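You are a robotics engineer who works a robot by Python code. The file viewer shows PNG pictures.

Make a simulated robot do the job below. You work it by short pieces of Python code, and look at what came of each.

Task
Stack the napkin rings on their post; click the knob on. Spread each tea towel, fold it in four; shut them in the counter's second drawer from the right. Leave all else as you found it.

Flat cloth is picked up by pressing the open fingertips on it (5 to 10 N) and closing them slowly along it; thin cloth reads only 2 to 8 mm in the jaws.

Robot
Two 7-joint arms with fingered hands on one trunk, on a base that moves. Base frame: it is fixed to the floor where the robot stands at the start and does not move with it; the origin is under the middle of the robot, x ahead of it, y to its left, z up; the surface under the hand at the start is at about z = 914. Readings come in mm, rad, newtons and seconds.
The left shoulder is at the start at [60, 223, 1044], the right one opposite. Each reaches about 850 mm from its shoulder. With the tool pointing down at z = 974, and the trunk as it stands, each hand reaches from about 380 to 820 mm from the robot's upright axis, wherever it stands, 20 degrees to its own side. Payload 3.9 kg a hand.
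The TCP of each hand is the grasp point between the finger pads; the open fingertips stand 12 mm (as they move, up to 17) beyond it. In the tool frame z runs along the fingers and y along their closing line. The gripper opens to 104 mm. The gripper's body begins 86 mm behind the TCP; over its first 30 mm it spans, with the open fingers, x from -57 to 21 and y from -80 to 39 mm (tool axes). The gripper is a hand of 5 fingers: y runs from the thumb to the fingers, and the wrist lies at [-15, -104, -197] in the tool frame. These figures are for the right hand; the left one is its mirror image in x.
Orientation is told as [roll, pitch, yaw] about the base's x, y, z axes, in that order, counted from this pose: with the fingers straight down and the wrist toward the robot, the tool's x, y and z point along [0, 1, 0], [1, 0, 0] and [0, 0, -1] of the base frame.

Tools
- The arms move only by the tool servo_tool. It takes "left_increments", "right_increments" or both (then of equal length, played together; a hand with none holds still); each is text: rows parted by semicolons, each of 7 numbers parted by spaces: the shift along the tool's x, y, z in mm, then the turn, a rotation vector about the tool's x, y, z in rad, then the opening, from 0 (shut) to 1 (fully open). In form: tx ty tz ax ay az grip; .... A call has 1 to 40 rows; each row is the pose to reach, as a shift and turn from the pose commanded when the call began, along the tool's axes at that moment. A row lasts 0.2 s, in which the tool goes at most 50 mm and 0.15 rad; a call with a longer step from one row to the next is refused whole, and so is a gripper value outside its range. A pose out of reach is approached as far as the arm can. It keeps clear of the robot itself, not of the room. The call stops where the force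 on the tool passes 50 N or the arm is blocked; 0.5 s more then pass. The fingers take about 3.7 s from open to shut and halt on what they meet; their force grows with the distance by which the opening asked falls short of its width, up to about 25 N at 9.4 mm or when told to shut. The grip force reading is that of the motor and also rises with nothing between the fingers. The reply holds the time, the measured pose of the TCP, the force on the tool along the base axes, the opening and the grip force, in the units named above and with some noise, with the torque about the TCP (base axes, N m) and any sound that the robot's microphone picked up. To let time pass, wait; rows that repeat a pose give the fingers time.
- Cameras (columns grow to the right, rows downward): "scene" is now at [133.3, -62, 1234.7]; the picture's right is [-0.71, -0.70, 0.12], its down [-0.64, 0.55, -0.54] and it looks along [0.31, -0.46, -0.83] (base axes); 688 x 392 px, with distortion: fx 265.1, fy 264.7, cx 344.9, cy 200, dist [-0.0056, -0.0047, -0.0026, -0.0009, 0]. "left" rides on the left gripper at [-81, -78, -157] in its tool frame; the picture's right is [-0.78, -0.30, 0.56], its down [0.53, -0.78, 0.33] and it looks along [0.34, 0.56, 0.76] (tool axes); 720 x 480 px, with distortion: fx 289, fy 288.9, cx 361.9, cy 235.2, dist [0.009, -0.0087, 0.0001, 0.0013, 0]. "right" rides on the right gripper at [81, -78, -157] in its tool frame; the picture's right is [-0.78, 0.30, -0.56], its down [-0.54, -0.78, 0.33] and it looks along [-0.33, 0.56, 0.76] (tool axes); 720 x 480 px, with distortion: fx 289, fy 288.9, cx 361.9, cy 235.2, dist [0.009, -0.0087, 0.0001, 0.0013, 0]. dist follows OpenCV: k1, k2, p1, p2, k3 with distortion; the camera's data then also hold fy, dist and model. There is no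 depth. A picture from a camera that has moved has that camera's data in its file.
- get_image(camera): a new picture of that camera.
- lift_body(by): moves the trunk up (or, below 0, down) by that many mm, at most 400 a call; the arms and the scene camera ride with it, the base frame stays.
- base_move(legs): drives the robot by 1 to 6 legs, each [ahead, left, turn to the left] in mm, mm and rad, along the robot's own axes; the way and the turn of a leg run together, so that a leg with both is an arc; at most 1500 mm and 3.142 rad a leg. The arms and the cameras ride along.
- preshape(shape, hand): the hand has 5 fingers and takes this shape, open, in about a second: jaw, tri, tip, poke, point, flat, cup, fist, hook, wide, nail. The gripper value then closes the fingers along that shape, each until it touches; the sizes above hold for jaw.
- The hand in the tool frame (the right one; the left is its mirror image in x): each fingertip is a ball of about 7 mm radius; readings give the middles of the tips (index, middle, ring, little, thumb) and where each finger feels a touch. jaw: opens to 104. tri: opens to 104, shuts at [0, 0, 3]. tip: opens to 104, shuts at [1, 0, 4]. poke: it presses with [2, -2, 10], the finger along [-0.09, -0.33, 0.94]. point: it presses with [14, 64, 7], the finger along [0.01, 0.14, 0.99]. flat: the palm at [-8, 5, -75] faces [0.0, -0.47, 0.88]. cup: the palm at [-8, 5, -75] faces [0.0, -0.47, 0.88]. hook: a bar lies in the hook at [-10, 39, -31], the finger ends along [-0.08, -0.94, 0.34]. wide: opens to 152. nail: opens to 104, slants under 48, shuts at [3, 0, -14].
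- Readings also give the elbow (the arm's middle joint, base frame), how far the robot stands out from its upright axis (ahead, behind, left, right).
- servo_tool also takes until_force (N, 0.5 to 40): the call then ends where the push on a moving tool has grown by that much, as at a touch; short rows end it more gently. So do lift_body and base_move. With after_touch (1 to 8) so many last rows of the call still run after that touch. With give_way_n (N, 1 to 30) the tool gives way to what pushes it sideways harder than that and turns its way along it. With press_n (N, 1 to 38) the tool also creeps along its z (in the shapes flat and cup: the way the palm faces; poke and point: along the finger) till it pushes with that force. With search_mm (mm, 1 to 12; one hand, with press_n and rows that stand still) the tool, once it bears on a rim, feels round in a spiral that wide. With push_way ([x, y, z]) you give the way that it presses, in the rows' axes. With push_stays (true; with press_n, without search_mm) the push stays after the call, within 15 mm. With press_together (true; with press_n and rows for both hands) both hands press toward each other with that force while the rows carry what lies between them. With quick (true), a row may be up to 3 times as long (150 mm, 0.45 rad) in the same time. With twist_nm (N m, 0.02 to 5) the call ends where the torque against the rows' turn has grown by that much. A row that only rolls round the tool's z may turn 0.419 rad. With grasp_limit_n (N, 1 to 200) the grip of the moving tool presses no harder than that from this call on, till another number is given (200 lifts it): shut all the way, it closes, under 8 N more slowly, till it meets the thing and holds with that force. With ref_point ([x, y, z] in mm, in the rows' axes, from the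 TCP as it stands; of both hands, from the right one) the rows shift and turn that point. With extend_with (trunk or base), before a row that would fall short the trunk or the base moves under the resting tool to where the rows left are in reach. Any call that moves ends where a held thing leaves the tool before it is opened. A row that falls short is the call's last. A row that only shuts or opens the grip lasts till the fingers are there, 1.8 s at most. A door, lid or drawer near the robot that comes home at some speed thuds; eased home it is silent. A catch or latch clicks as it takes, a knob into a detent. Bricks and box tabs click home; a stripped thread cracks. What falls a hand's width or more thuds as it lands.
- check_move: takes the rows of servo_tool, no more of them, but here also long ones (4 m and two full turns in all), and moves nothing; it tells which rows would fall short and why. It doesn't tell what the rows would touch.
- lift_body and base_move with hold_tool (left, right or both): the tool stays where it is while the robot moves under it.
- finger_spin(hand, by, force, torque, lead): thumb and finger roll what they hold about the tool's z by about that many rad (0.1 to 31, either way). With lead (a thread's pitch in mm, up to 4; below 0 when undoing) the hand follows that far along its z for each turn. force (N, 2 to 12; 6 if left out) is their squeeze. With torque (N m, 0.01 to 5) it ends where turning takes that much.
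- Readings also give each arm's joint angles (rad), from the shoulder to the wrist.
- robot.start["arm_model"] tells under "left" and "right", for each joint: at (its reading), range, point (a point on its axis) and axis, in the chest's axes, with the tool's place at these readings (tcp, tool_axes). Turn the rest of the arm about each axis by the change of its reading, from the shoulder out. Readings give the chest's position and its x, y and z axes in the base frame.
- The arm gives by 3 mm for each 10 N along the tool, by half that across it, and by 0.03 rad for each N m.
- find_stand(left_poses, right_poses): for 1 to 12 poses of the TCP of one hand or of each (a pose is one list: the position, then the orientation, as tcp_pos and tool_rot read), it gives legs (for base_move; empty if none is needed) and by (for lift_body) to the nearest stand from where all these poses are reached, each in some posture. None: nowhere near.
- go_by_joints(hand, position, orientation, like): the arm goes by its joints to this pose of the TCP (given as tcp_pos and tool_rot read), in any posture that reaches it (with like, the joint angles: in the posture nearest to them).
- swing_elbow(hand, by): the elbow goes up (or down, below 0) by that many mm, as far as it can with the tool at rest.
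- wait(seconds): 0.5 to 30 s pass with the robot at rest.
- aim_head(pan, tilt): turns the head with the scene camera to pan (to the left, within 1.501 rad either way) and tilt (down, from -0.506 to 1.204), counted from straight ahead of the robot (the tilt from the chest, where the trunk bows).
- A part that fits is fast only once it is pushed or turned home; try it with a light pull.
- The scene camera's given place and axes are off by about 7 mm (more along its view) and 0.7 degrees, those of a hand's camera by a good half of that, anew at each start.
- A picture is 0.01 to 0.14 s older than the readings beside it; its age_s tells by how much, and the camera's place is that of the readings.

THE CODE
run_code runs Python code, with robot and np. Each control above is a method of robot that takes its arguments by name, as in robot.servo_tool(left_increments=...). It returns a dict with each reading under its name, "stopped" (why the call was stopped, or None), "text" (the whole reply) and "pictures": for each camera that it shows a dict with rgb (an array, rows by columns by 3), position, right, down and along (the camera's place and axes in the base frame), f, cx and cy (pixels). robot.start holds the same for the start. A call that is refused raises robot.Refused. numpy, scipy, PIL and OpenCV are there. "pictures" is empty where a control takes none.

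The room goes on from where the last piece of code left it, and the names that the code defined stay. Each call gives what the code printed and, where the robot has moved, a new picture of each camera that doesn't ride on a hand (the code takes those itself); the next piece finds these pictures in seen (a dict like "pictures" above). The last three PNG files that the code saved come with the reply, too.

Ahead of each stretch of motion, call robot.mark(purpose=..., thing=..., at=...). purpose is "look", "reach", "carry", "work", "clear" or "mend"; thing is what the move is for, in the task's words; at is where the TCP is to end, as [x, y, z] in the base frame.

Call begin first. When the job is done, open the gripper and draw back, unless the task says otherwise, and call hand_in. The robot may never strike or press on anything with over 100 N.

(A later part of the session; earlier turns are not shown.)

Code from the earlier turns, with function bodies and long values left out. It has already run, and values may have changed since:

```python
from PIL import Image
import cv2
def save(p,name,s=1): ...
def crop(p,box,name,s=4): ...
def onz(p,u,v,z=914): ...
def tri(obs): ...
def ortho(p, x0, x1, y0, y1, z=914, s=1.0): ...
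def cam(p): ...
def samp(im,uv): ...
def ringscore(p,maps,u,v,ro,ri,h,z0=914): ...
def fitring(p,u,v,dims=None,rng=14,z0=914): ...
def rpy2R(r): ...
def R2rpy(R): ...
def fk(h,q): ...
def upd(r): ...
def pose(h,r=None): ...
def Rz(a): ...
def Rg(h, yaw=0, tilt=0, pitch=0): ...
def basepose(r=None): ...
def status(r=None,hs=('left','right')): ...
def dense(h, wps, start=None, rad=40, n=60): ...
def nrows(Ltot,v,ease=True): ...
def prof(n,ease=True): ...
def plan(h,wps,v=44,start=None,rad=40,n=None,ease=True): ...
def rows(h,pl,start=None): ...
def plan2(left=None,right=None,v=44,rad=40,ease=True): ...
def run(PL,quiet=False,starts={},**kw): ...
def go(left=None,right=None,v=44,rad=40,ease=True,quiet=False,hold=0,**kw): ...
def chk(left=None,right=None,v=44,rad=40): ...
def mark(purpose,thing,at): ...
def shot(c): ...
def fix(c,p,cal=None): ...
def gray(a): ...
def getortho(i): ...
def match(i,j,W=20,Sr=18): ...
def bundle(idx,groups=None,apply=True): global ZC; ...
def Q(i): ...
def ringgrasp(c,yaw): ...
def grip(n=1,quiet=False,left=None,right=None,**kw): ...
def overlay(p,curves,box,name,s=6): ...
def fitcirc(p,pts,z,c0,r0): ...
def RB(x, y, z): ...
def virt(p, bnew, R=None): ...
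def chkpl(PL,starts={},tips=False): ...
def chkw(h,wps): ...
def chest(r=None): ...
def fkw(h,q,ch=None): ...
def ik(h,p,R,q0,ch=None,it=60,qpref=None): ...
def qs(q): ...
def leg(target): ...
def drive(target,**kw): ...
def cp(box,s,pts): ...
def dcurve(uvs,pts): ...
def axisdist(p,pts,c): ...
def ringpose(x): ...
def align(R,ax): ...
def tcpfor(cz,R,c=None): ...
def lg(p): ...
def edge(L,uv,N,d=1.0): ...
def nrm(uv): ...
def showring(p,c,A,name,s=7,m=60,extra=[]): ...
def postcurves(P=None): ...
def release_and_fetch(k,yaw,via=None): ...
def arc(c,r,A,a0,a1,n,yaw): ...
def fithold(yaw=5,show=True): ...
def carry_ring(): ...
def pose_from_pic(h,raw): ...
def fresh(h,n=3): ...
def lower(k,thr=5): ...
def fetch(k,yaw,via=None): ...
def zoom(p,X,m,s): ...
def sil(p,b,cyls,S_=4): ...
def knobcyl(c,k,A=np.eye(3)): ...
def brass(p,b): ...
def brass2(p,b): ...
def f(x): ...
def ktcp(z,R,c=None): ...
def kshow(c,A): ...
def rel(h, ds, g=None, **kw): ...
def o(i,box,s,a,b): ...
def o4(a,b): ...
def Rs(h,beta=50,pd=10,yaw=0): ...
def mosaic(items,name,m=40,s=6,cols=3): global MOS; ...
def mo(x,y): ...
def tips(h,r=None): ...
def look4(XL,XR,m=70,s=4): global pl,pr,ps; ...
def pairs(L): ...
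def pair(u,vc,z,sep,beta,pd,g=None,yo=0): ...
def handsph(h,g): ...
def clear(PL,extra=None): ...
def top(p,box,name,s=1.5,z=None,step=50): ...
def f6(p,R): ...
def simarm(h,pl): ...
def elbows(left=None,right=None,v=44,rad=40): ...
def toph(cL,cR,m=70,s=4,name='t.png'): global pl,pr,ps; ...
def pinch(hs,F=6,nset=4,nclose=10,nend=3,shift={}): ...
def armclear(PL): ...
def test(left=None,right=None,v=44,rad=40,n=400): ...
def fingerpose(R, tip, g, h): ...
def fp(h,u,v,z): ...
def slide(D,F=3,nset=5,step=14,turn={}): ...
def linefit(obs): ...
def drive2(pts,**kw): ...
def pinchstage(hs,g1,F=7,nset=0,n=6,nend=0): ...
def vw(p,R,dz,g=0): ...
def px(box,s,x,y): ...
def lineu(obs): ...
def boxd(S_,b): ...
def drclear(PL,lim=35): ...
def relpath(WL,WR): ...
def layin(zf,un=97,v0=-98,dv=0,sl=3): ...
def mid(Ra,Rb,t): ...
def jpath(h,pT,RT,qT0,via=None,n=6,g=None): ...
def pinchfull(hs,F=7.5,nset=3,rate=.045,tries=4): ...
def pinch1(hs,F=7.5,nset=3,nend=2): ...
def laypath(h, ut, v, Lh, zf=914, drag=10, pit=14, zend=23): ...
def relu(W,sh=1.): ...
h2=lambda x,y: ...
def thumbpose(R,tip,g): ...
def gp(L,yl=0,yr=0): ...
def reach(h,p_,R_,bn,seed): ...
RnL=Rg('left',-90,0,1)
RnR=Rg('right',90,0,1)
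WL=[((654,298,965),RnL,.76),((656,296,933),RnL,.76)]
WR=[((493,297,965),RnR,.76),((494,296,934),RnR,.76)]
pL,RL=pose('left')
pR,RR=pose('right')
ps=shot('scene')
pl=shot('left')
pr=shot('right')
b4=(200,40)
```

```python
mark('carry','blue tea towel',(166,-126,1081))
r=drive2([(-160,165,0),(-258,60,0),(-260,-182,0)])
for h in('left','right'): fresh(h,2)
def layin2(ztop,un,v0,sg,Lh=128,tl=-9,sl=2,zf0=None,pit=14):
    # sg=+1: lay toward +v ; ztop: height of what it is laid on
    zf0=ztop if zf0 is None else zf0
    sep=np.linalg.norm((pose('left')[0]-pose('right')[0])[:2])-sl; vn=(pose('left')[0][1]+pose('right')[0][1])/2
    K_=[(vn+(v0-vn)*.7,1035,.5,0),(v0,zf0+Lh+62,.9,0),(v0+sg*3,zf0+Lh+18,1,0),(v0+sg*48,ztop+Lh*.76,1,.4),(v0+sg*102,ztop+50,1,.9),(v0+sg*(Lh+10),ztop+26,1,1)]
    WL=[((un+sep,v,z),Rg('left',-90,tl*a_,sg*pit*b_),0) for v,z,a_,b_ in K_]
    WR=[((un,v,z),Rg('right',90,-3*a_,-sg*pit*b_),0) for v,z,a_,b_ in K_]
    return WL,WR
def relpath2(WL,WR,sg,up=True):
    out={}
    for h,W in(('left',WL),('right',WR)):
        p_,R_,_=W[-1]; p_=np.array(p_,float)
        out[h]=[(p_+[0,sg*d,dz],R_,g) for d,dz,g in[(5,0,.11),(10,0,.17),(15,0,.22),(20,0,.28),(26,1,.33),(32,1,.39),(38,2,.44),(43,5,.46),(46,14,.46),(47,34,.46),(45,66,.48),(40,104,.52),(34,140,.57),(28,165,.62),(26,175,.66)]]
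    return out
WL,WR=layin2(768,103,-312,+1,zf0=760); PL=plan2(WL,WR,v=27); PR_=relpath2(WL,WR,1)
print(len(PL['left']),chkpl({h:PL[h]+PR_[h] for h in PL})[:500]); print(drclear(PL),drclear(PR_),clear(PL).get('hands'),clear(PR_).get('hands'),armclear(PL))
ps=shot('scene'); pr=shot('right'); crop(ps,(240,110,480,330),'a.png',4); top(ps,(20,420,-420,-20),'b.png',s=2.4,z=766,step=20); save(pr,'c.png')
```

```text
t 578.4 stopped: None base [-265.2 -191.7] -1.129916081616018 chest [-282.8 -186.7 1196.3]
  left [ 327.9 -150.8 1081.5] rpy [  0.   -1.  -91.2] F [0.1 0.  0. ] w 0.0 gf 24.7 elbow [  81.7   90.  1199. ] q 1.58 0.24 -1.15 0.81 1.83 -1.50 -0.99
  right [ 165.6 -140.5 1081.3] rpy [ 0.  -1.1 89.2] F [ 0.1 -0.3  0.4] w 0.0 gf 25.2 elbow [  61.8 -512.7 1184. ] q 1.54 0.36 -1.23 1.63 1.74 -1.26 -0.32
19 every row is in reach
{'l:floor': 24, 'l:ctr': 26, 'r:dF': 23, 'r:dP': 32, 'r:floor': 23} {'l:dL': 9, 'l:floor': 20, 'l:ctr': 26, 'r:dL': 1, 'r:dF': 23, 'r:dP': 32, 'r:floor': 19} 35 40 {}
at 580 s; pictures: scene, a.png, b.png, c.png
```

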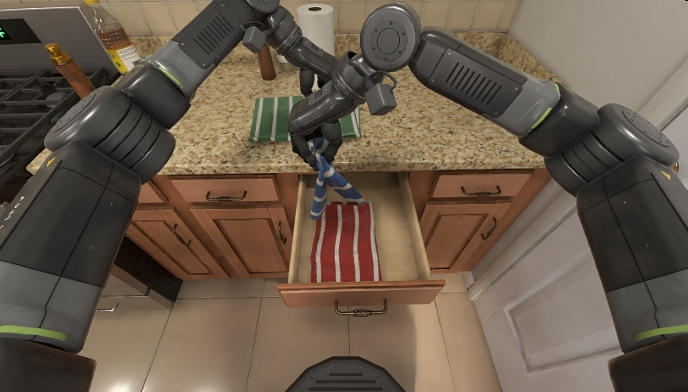

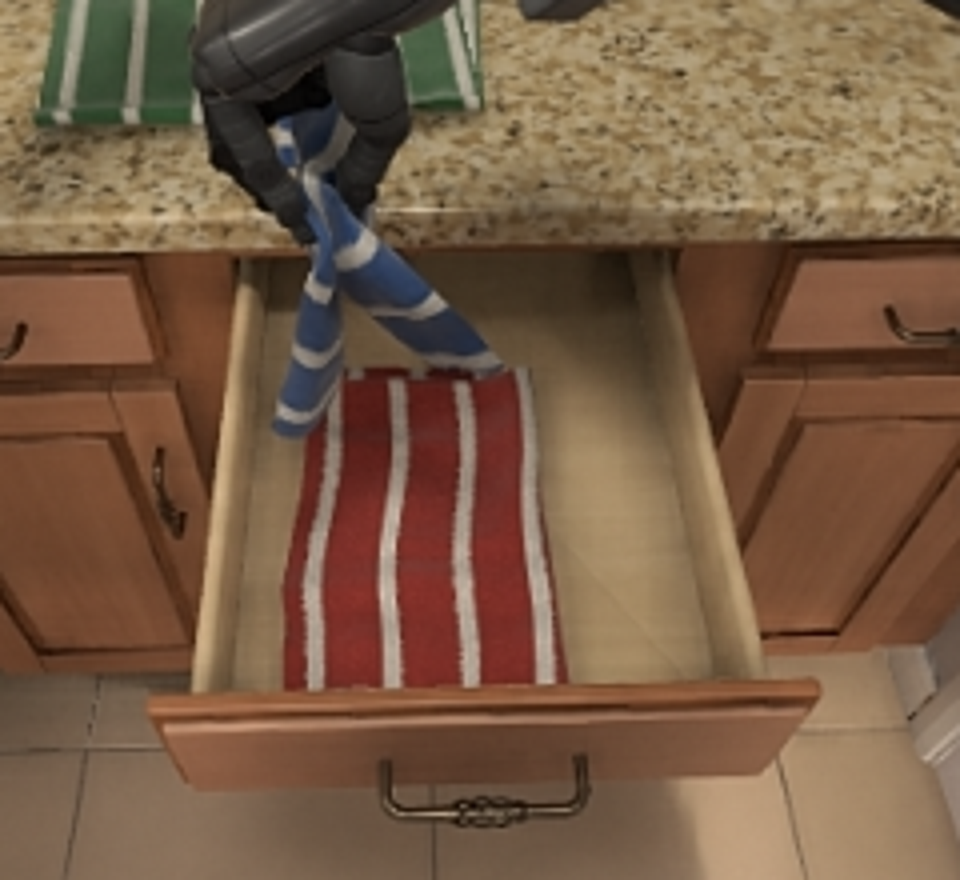

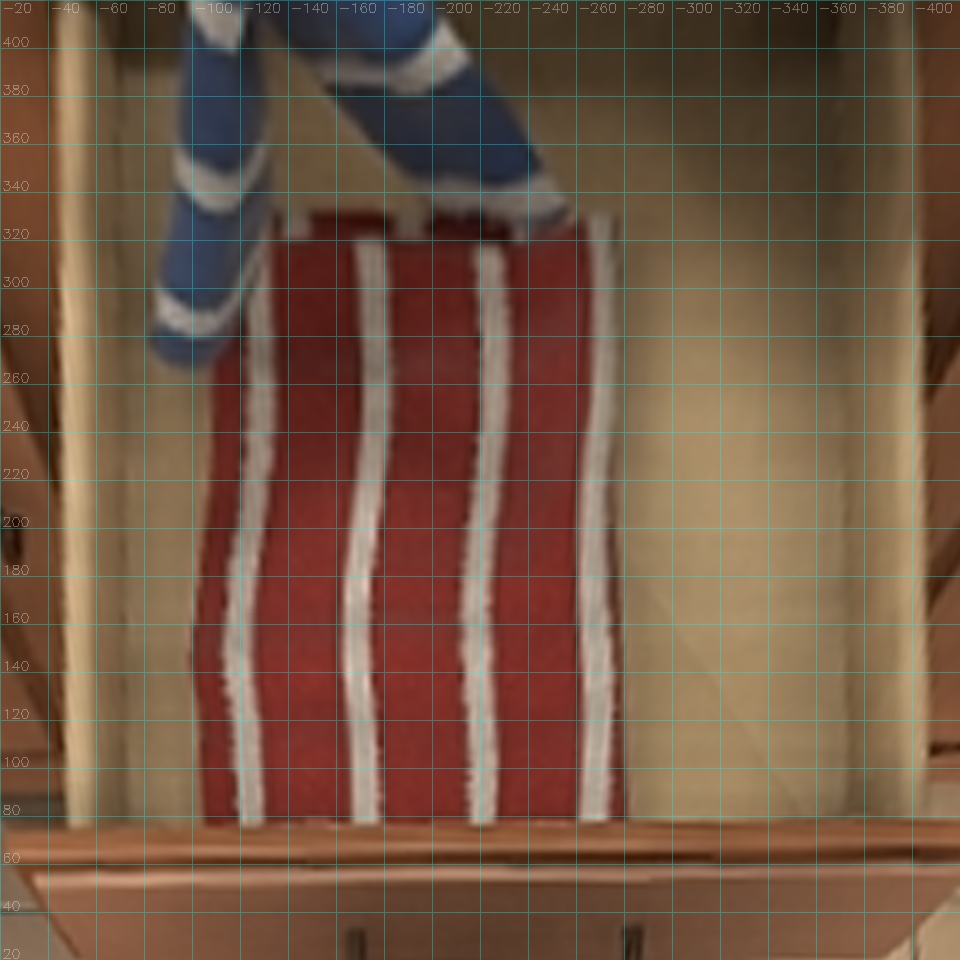

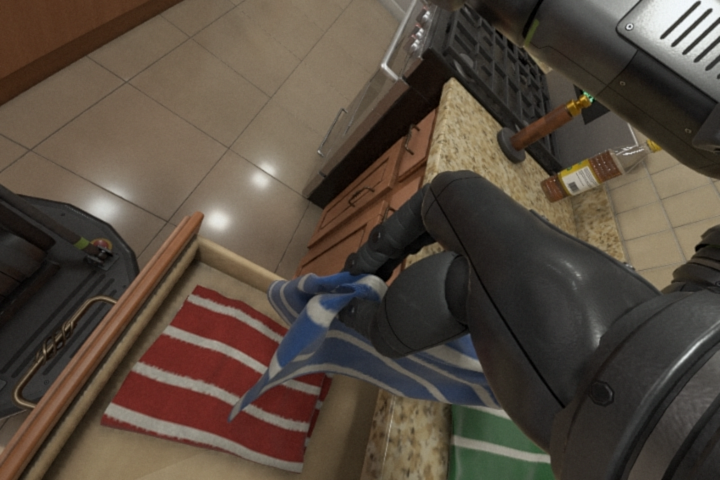

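```python
for h in('left','right'): fresh(h,2)
WL,WR=layin2(768,103,-328,+1,zf0=760)
WL=[((a_[0],a_[1]-6,a_[2]),b_,g) for a_,b_,g in WL]; WR=[((a_[0],a_[1]+4,a_[2]),b_,g) for a_,b_,g in WR]
PL=plan2(WL,WR,v=27); PR_=relpath2(WL,WR,1)
t_=chkpl({h:PL[h]+PR_[h] for h in PL}); print(t_[:300],drclear(PL),drclear(PR_),armclear(PL),simarm('right',PL['right'])[:,1].min())
if 'short' not in t_:
    mark('carry','blue tea towel',WR[-1][0])
    r=run(PL)
    ps=shot('scene'); pl=shot('left'); pr=shot('right')
    crop(ps,(250,120,490,330),'a.png',4); save(pl,'b.png'); save(pr,'c.png')
```

```text
every row is in reach {'l:floor': 24, 'l:ctr': 26, 'r:dF': 23, 'r:dP': 32, 'r:floor': 23} {'l:dL': 26, 'l:floor': 20, 'l:ctr': 26, 'r:dL': 13, 'r:dF': 23, 'r:dP': 32, 'r:floor': 19} {} -672.4223471185011
t 584.8 stopped: None base [-265.2 -191.7] -1.129916081616018 chest [-283.6 -185.6 1196. ]
  left [ 264.6 -195.6  793.5] rpy [  9.1 -13.5 -91.9] F [-0.2  0.  -0.1] w 0.0 gf 24.7 elbow [  15.4  134.  1016.1] q 0.96 0.37 -1.19 1.14 1.76 -0.84 -1.28
  right [ 104.  -186.1  794.3] rpy [-3.  14.1 89.5] F [ 0.4 -0.4  1. ] w 0.0 gf 24.9 elbow [  16.1 -527.3 1041. ] q 1.07 0.41 -1.51 1.75 1.12 -1.11 -0.28
   > left joints allow a turn about the tool's z of: [1.047, -0.349]
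   > right joints allow a turn about the tool's z of: [2.094, -1.92]
at 585 s; pictures: scene, a.png, b.png, c.png
```

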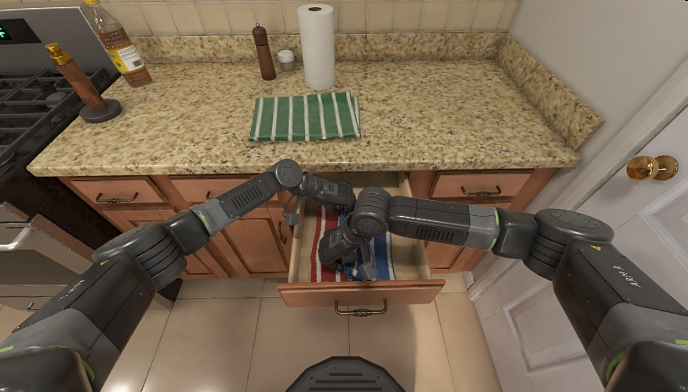

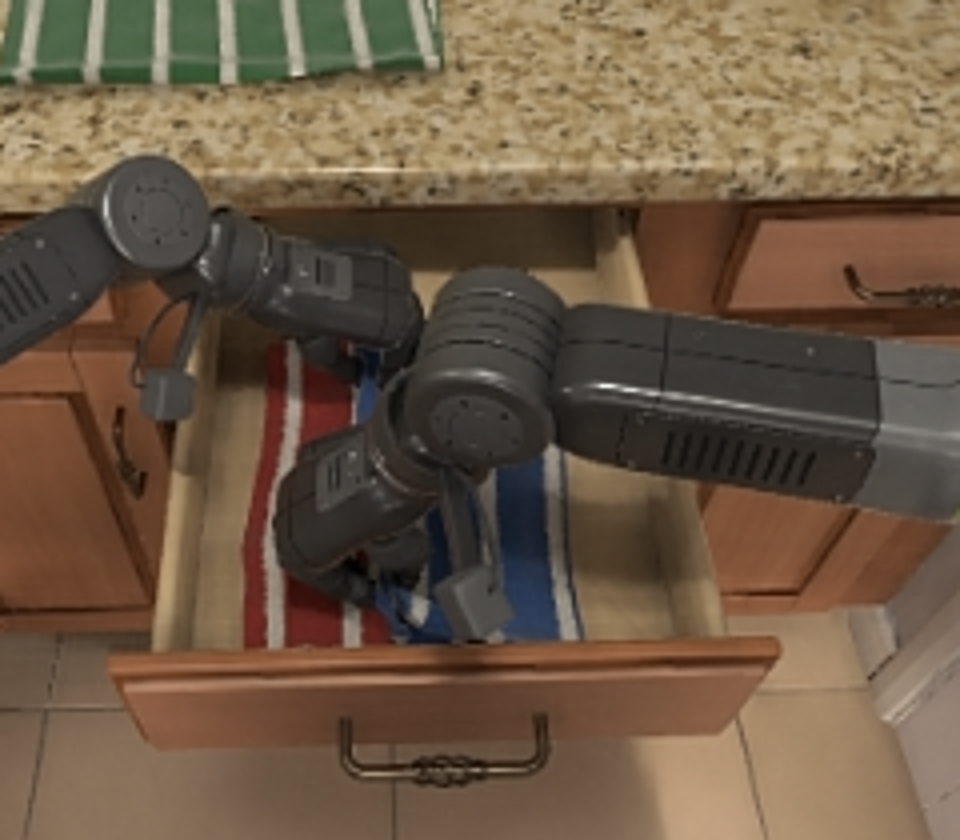

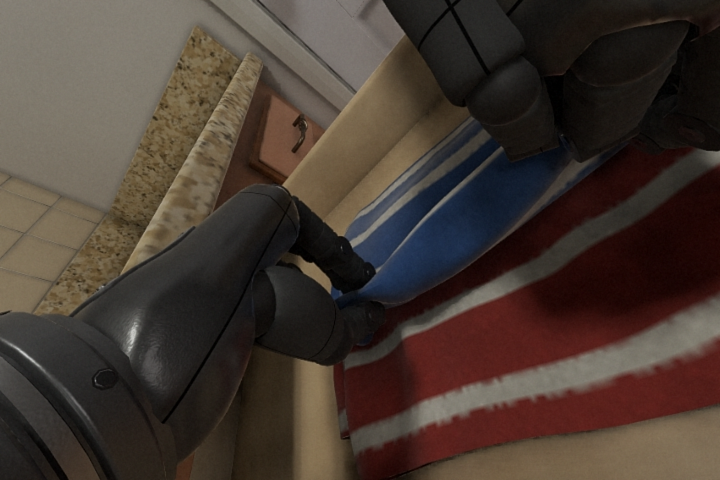

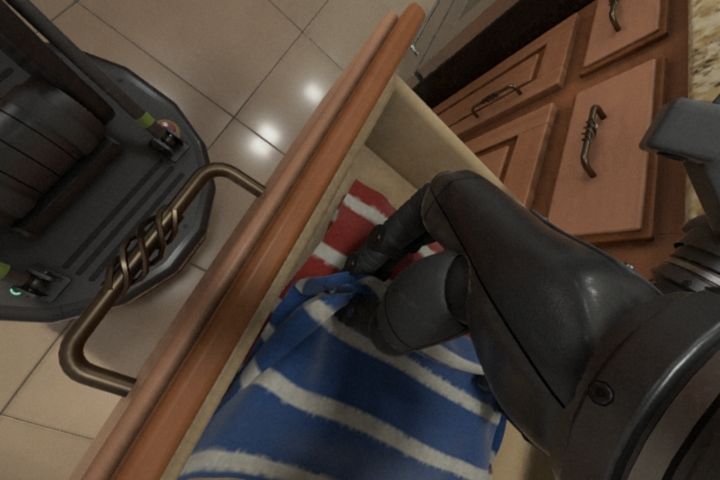

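```python
for h in('left','right'): fresh(h,2)
mark('clear','blue tea towel',PR_['right'][-1][0])
r=run(PR_)
ps=shot('scene'); pl=shot('left'); pr=shot('right')
crop(ps,(250,120,490,330),'a.png',4); save(pl,'b.png',2); save(pr,'c.png',2)
```

```text
t 588.6 stopped: None base [-265.2 -191.7] -1.129916081616018 chest [-283.3 -185.2 1195.9]
  left [ 263.6 -170.2  969. ] rpy [  9.6 -14.  -92.6] F [-0.2  0.4  0.1] w 68.4 gf 0.1 elbow [  31.6  184.7 1093. ] q 1.21 0.54 -1.14 1.45 1.78 -1.02 -0.95
  right [ 103.4 -161.6  969.4] rpy [-3.4 14.1 88.9] F [ 0.4 -0.3  1.1] w 66.8 gf 0.1 elbow [  56.  -507.1 1122. ] q 1.34 0.35 -1.31 1.89 1.37 -1.40 -0.10
   > left joints allow a turn about the tool's z of: [2.269, -1.571]
   > right joints allow a turn about the tool's z of: [2.967, -2.793]
at 589 s; pictures: scene, a.png, b.png, c.png
```

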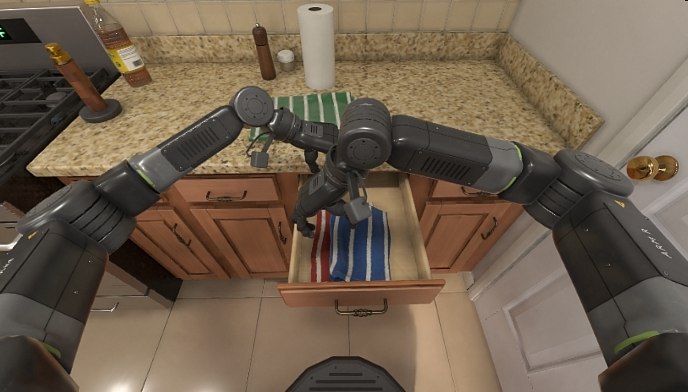

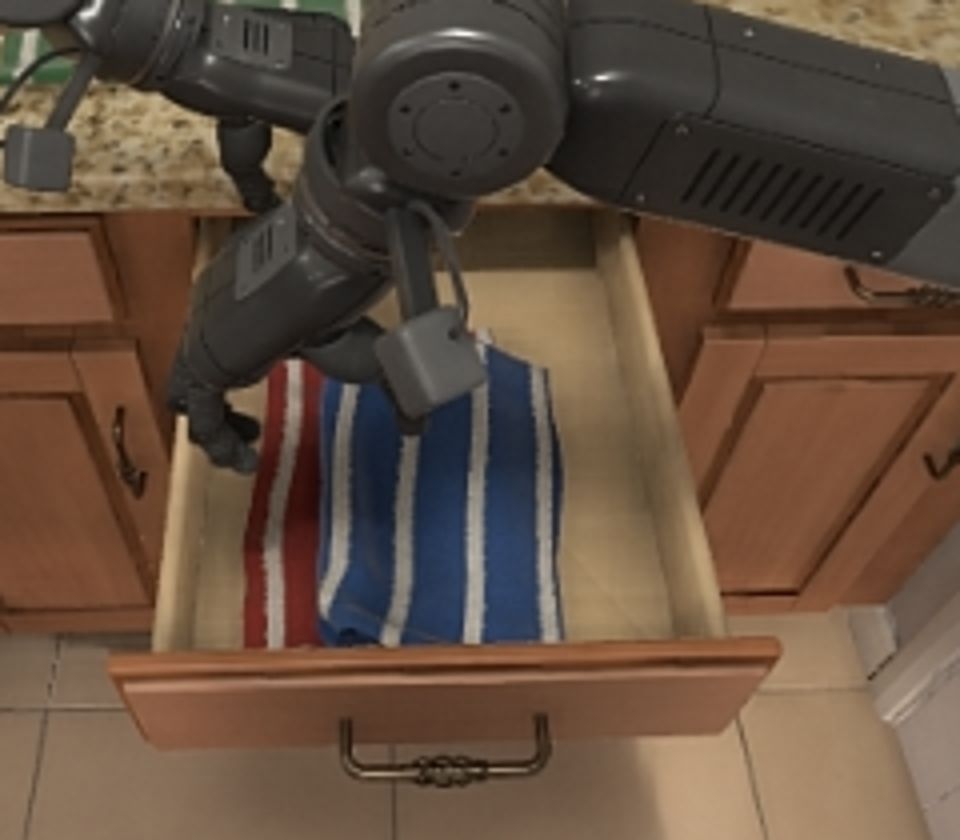

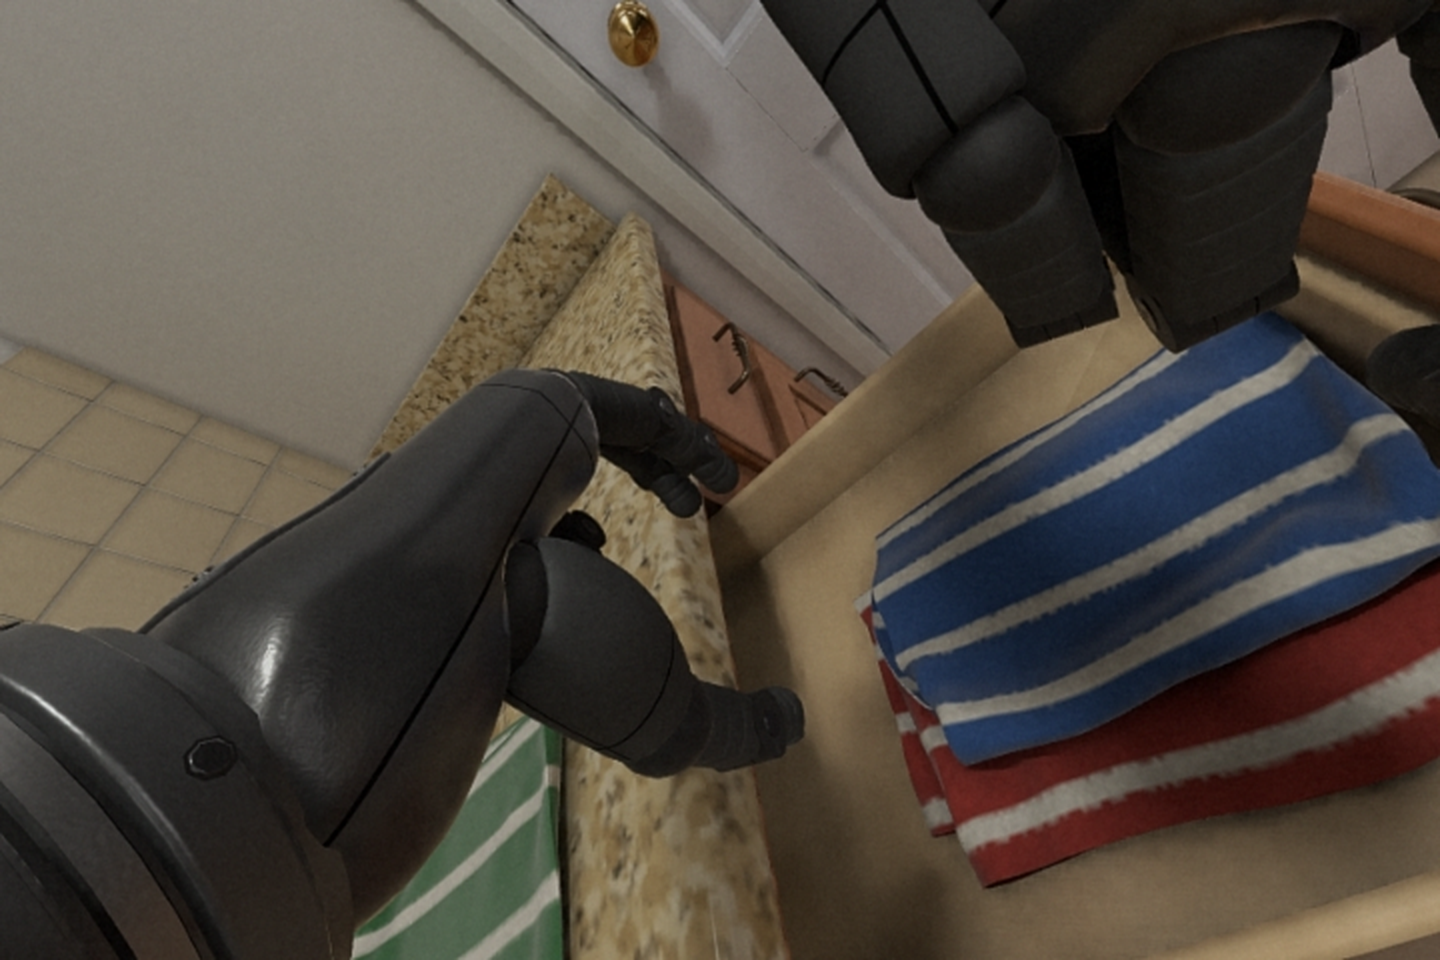

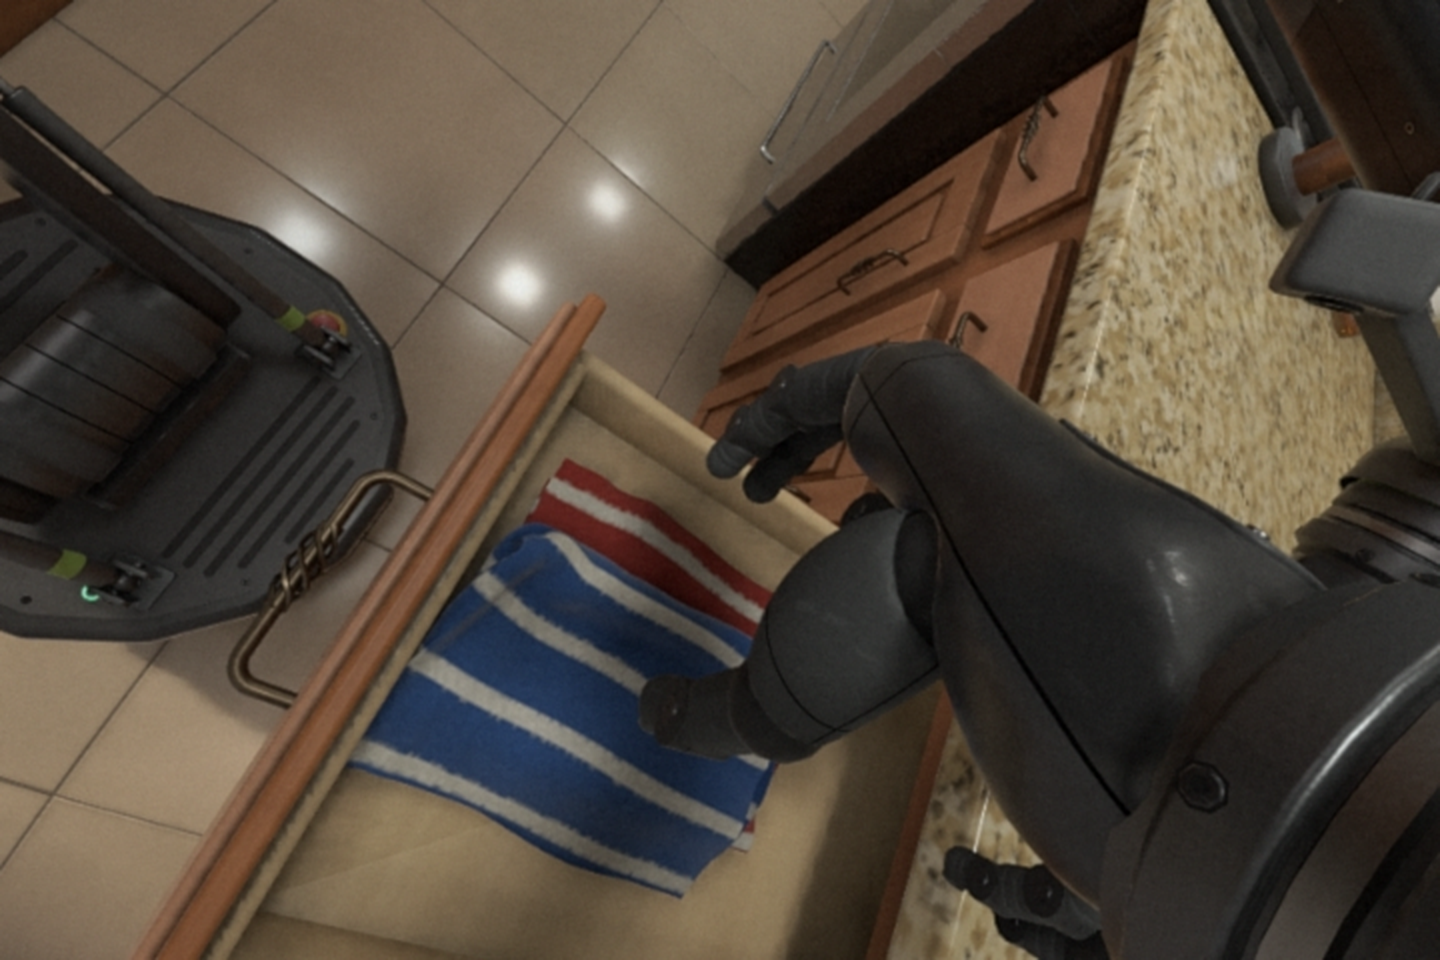

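```python
DS=(ps,pl,pr)
for k,a_,b_ in[('s1 far',(878,545),(683,888)),('s2 far',(876,592),(738,830)),('s2 near',(1308,348),(412,657)),('s3 near',(1402,420),(480,578))]:
    print(k,tri([(pl,*h2(*a_)),(pr,*h2(*b_))]))
# plane sweep over the stripes
def sweep(pa,pb,box,zs,s=1.5):
    C=[]
    for z in zs:
        A_=cv2.cvtColor(ortho(pa,*box,z=z,s=s),cv2.COLOR_RGB2GRAY).astype(np.float32); B_=cv2.cvtColor(ortho(pb,*box,z=z,s=s),cv2.COLOR_RGB2GRAY).astype(np.float32)
        bl=lambda x:cv2.blur(x,(61,21)); ma,mb=bl(A_),bl(B_)
        C.append((bl(A_*B_)-ma*mb)/np.sqrt(np.maximum((bl(A_*A_)-ma*ma)*(bl(B_*B_)-mb*mb),1)))
    C=np.array(C); return np.array(zs)[C.argmax(0)],C.max(0)
box=(60,330,-340,-80); Z,Cc=sweep(pl,pr,box,list(range(756,815,2)))
print('v:',list(range(-100,-330,-25)))
for u in range(310,60,-25):
    print(u,[ (int(Z[int((330-u)*1.5),int((-80-v_)*1.5)]) if Cc[int((330-u)*1.5),int((-80-v_)*1.5)]>.8 else 0) for v_ in range(-100,-330,-25)])
top(pl,(40,360,-380,-60),'b.png',s=3,z=776,step=20); top(pr,(40,360,-380,-60),'c.png',s=3,z=776,step=20); crop(pl,(410,250,520,450),'a.png',5)
```

```text
s1 far (array([ 299.6, -312.3,  750.9]), [0.7, 0.7])
s2 far (array([ 302.9, -262.3,  778.6]), [0.3, 0.3])
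s2 near (array([  62.7, -243.3,  778.2]), [0.7, 0.7])
s3 near (array([  69.5, -192.7,  784.8]), [0.0, 0.0])
v: [-100, -125, -150, -175, -200, -225, -250, -275, -300, -325]
310 [0, 0, 0, 0, 814, 0, 772, 774, 762, 802]
285 [0, 0, 0, 0, 0, 0, 776, 776, 760, 796]
260 [756, 758, 0, 0, 0, 0, 776, 0, 758, 758]
235 [758, 760, 0, 778, 0, 0, 776, 774, 758, 758]
210 [758, 760, 0, 780, 0, 0, 774, 770, 758, 756]
185 [758, 760, 782, 780, 764, 762, 774, 0, 758, 756]
160 [760, 760, 782, 0, 764, 764, 772, 768, 758, 800]
135 [0, 762, 782, 0, 764, 762, 770, 0, 760, 756]
110 [0, 0, 784, 0, 766, 770, 772, 0, 762, 756]
85 [0, 0, 0, 0, 0, 772, 772, 0, 0, 0]
at 589 s; pictures: b.png, c.png, a.png
```

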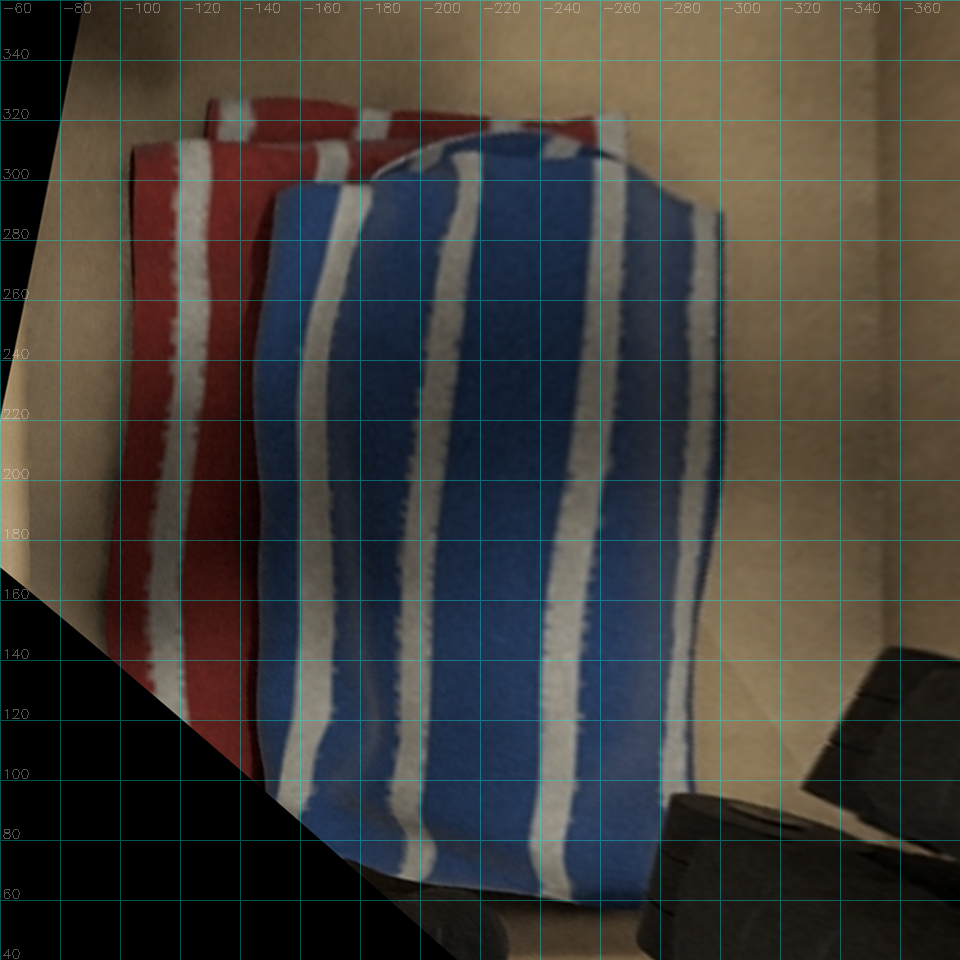

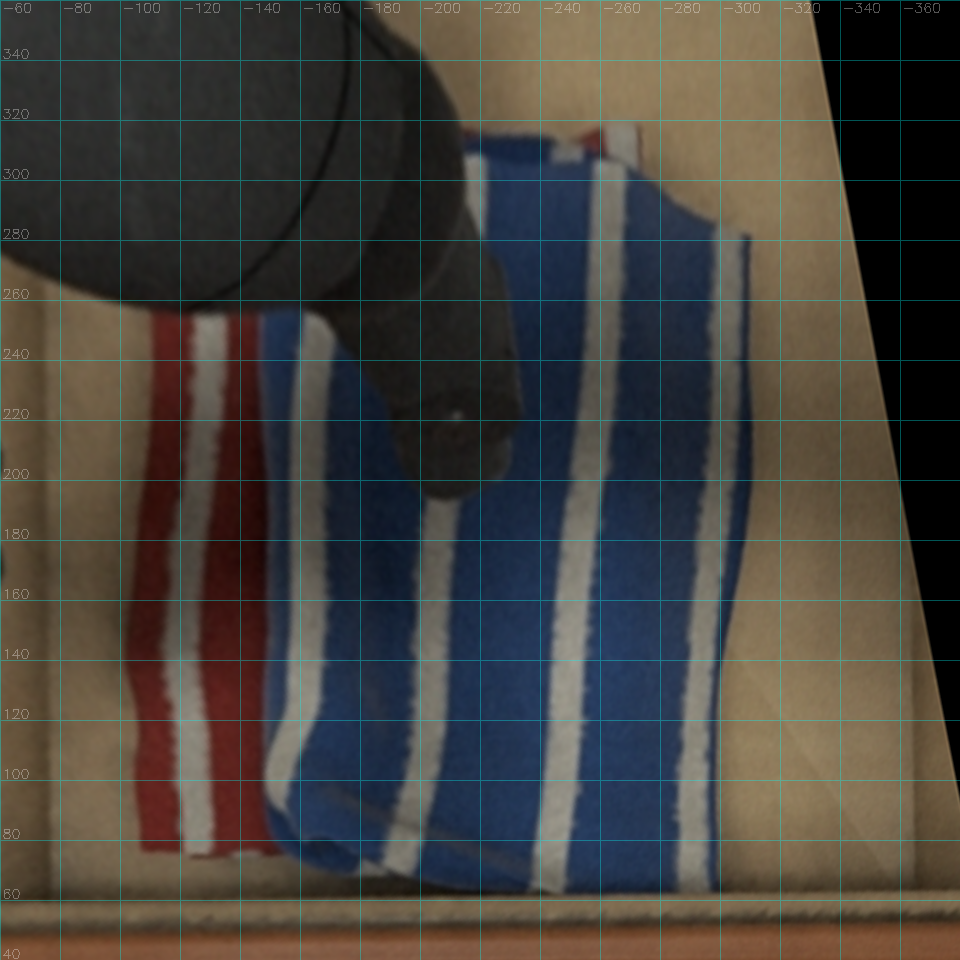

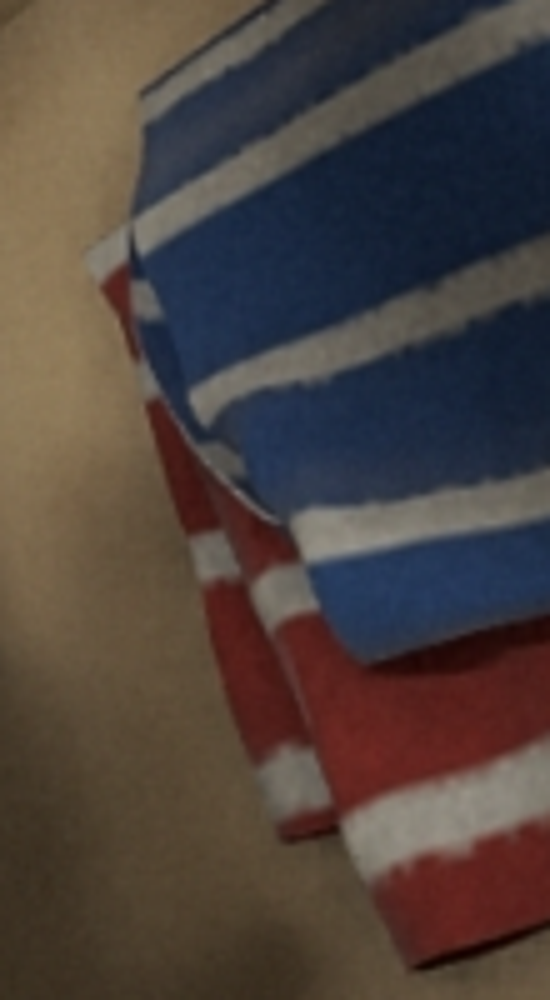

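```python
for h in('left','right'): fresh(h,2)
SG=(52,175,-20)
gL=virt((638,-66,1015),SG,RnL); gR=virt((476,-76,1015),SG,RnR); print(gL[0],gR[0])
WL=[((300,-195,1010),mid(pose('left')[1],gL[1],.5),.72),(gL[0],gL[1],.76)]; WR=[((140,-215,1005),mid(pose('right')[1],gR[1],.5),.72),(gR[0],gR[1],.76)]
dL=[(virt((638,-66,926),SG),gL[1],.76)]; dR=[(virt((476,-76,926),SG),gR[1],.76)]
uL=[(virt((638,-66,1085),SG),gL[1],.76)]; uR=[(virt((476,-76,1085),SG),gR[1],.76)]
PL=plan2(WL+dL+uL,WR+dR+uR,v=40,rad=2); print(chkpl(PL)[:600],clear(PL).get('hands'))
for h in PL: print(simarm(h,PL[h])[::3].round(1))
print(onz(ps,345,357,250),onz(ps,295,385,250),onz(ps,395,385,250),basepose())
```

```text
[ 367.2 -230.2 1015. ] [ 217.2 -292.1 1015. ]
every row is in reach 33
[[  42.6  175.7 1101.7    1.3    0.5   -1.2    1.4    1.8   -1.    -0.9]
 [  82.4   80.3 1158.6    1.5    0.2   -1.2    0.9    1.7   -1.1   -0.7]
 [  81.8   24.4 1139.1    1.4    0.    -1.3    0.6    1.7   -1.1   -0.8]
 [  86.2   28.5 1175.7    1.5    0.    -1.2    0.6    1.7   -1.2   -0.7]
 [  85.4   17.1 1217.2    1.6    0.    -1.2    0.6    1.7   -1.3   -0.7]]
[[  50.5 -522.  1122.8    1.3    0.4   -1.3    1.9    1.4   -1.4   -0.2]
 [  30.1 -566.6 1126.7    1.3    0.6   -1.1    1.6    1.8   -1.5   -0.8]
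 [  24.1 -565.2 1103.5    1.2    0.5   -1.1    1.4    1.8   -1.5   -1.2]
 [  31.1 -564.8 1126.5    1.3    0.5   -1.1    1.4    1.9   -1.6   -1.1]
 [  41.9 -557.5 1165.3    1.5    0.5   -1.     1.3    1.9   -1.7   -1. ]]
[ -11.7 -189.   250. ] [-97.9  -8.9 250. ] [-102.9 -367.   250. ] (array([-265.2, -191.7]), np.float64(-1.129916081616018))
at 589 s; pictures: scene
```

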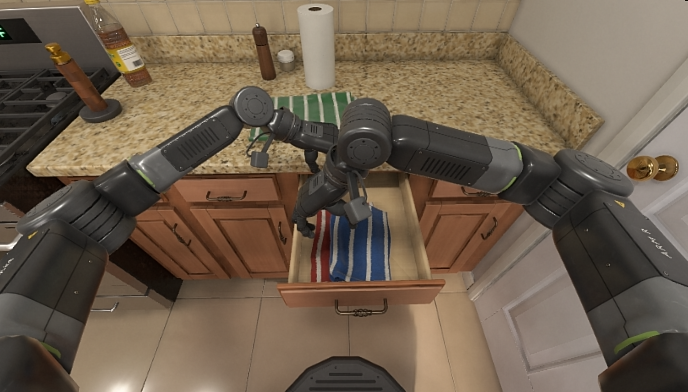

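```python
import inspect
print(gL[0] if isinstance(gL,tuple) else gL, gR[0] if isinstance(gR,tuple) else gR)
mark('reach','green tea towel',(560,-70,1015))
r=go(WL,WR)
r=drive2([(-245,60,0),(-150,170,0),SG])
```

```text
[ 367.2 -230.2 1015. ] [ 217.2 -292.1 1015. ]
t 591.1 stopped: None base [-265.2 -191.7] -1.129916081616018 chest [-282.8 -186.7 1197.2]
  left [ 368.  -231.4 1015.5] rpy [  0.2  -0.9 -70.9] F [-0.3 -0.1 -0.1] w 80.2 gf 0.0 elbow [  85.1   29.5 1176. ] q 1.51 0.05 -1.23 0.68 1.66 -1.18 -0.69
  right [ 217.6 -293.6 1014.7] rpy [ -0.4  -1.3 108.9] F [-0.3 -0.3  1. ] w 78.0 gf 0.1 elbow [  30.3 -568.  1129. ] q 1.33 0.54 -1.07 1.38 1.87 -1.57 -1.10
   > left joints allow a turn about the tool's z of: [0.175, -2.094]
   > right joints allow a turn about the tool's z of: [4.189, -1.92]
t 596.0 stopped: None base [ 52.6 179.3] -20.438593777524762 chest [  30.3  185.9 1197.2]
  left [ 628.6  -73.2 1015.6] rpy [  0.2  -0.9 -90.5] F [-0.2  0.1  0. ] w 80.4 gf 0.0 elbow [ 450.4  267.6 1176. ] q 1.51 0.05 -1.23 0.68 1.65 -1.18 -0.69
  right [ 466.6  -81.4 1015.2] rpy [-0.2 -1.2 89.5] F [-0.1 -0.6  0.9] w 78.0 gf 0.0 elbow [ 200.2 -276.4 1130. ] q 1.33 0.54 -1.07 1.37 1.87 -1.58 -1.09
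at 596 s; pictures: scene
```

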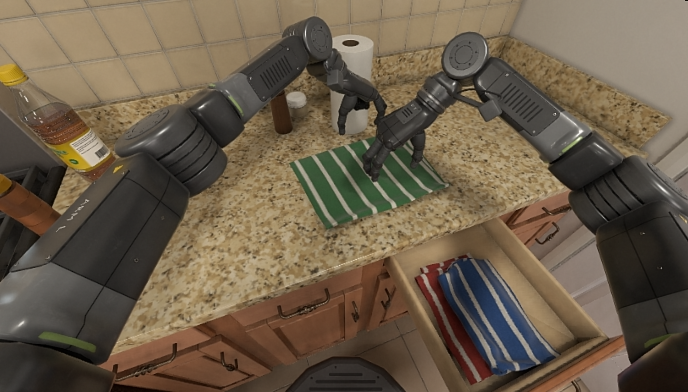

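```python
p=shot('scene'); pl=shot('left'); pr=shot('right')
box=(400,760,-300,160)
top(p,box,'a.png',s=2)
top(pl,box,'b.png',s=2)
top(pr,box,'c.png',s=2)
```

```text
at 596 s; pictures: a.png, b.png, c.png
```

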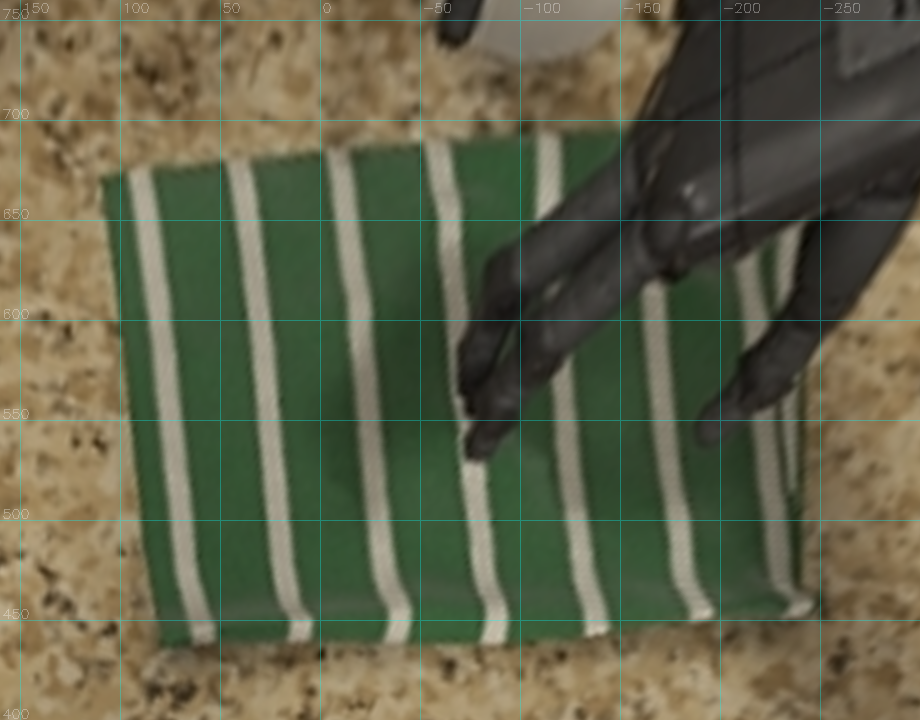

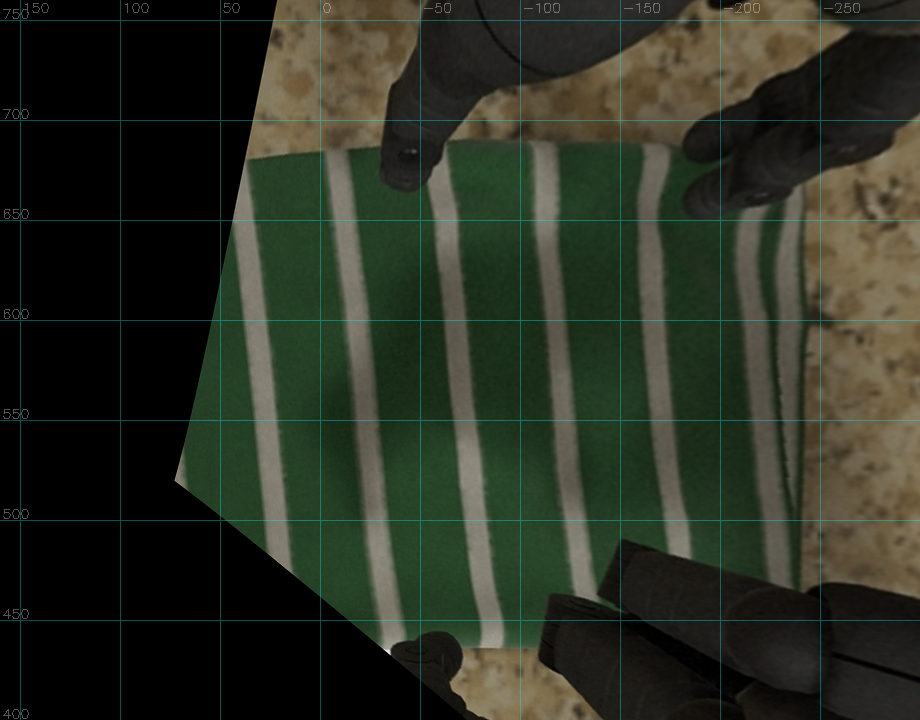

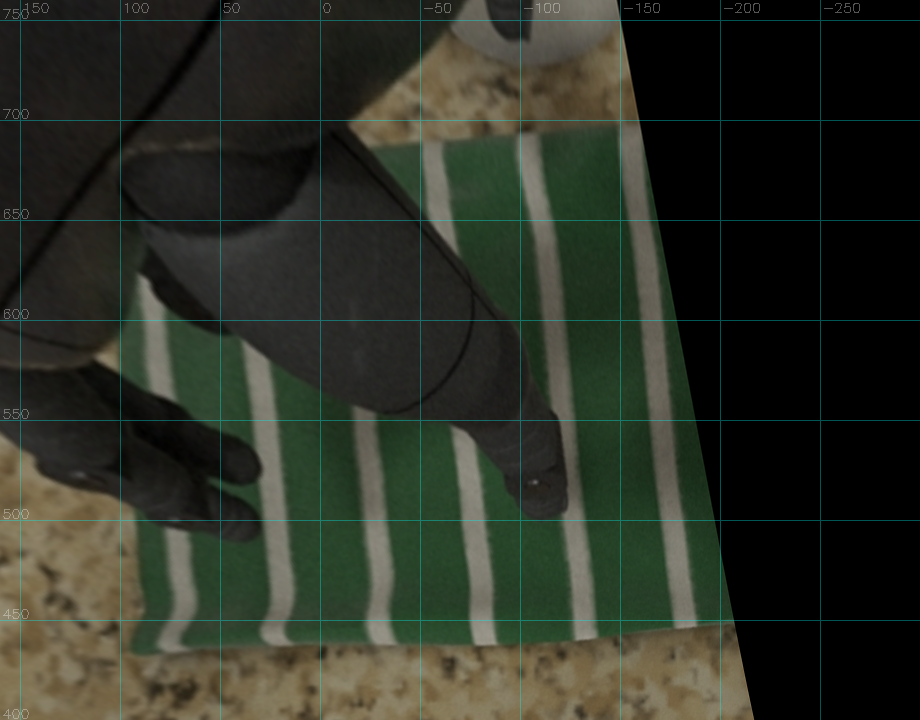

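```python
RnL=Rg('left',-90,0,1); RnR=Rg('right',90,0,1)
mark('reach','green tea towel',(557,-73,933))
WL=[((638,-68,960),RnL,.76),((638,-68,933),RnL,.76)]
WR=[((476,-78,960),RnR,.76),((476,-78,933),RnR,.76)]
PL=plan2(WL,WR,v=30); print(chkpl(PL))
r=run(PL)
mark('work','green tea towel',(557,-73,925))
r=pinch1(('left','right'),F=9,nset=4,nend=3)
p=shot('scene'); pl=shot('left'); pr=shot('right')
top(p,box,'a.png',s=2)
Image.fromarray(pl['rgb']).save('b.png'); Image.fromarray(pr['rgb']).save('c.png')
```

```text
every row is in reach
t 597.6 stopped: None base [ 52.6 179.3] -20.438593777524762 chest [  30.7  185.9 1197.2]
  left [638.9 -68.1 932.2] rpy [  0.2  -0.8 -90.1] F [-0.6 -0.2  0.3] w 80.4 gf 0.0 elbow [ 441.2  259.8 1135. ] q 1.39 0.02 -1.21 0.57 1.62 -1.09 -0.82
  right [476.8 -78.  933. ] rpy [-0.1 -1.2 89.9] F [-0.2 -0.3  1. ] w 78.0 gf 0.0 elbow [ 198.7 -264.3 1091. ] q 1.20 0.50 -1.10 1.29 1.79 -1.49 -1.22
   > left joints allow a turn about the tool's z of: [0.0, -2.094]
   > right joints allow a turn about the tool's z of: [3.84, -1.92]
t 603.0 stopped: None base [ 52.6 179.3] -20.438593777524762 chest [  28.4  186.9 1197.2]
  left [637.7 -68.8 926.4] rpy [  0.2  -0.9 -89.9] F [-1.9  0.3  9. ] w 2.8 gf 24.8 elbow [ 438.6  254.7 1133. ] q 1.38 0.00 -1.20 0.54 1.62 -1.08 -0.84
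  right [476.4 -77.4 925.7] rpy [-0.2 -0.7 90. ] F [ 0.2 -0.2  8.2] w 0.4 gf 24.8 elbow [ 200.  -261.8 1089. ] q 1.19 0.49 -1.10 1.28 1.77 -1.49 -1.23
   > left joints allow a turn about the tool's z of: [0.0, -2.094]
   > right joints allow a turn about the tool's z of: [3.84, -1.92]
at 603 s; pictures: scene, a.png, b.png, c.png
```

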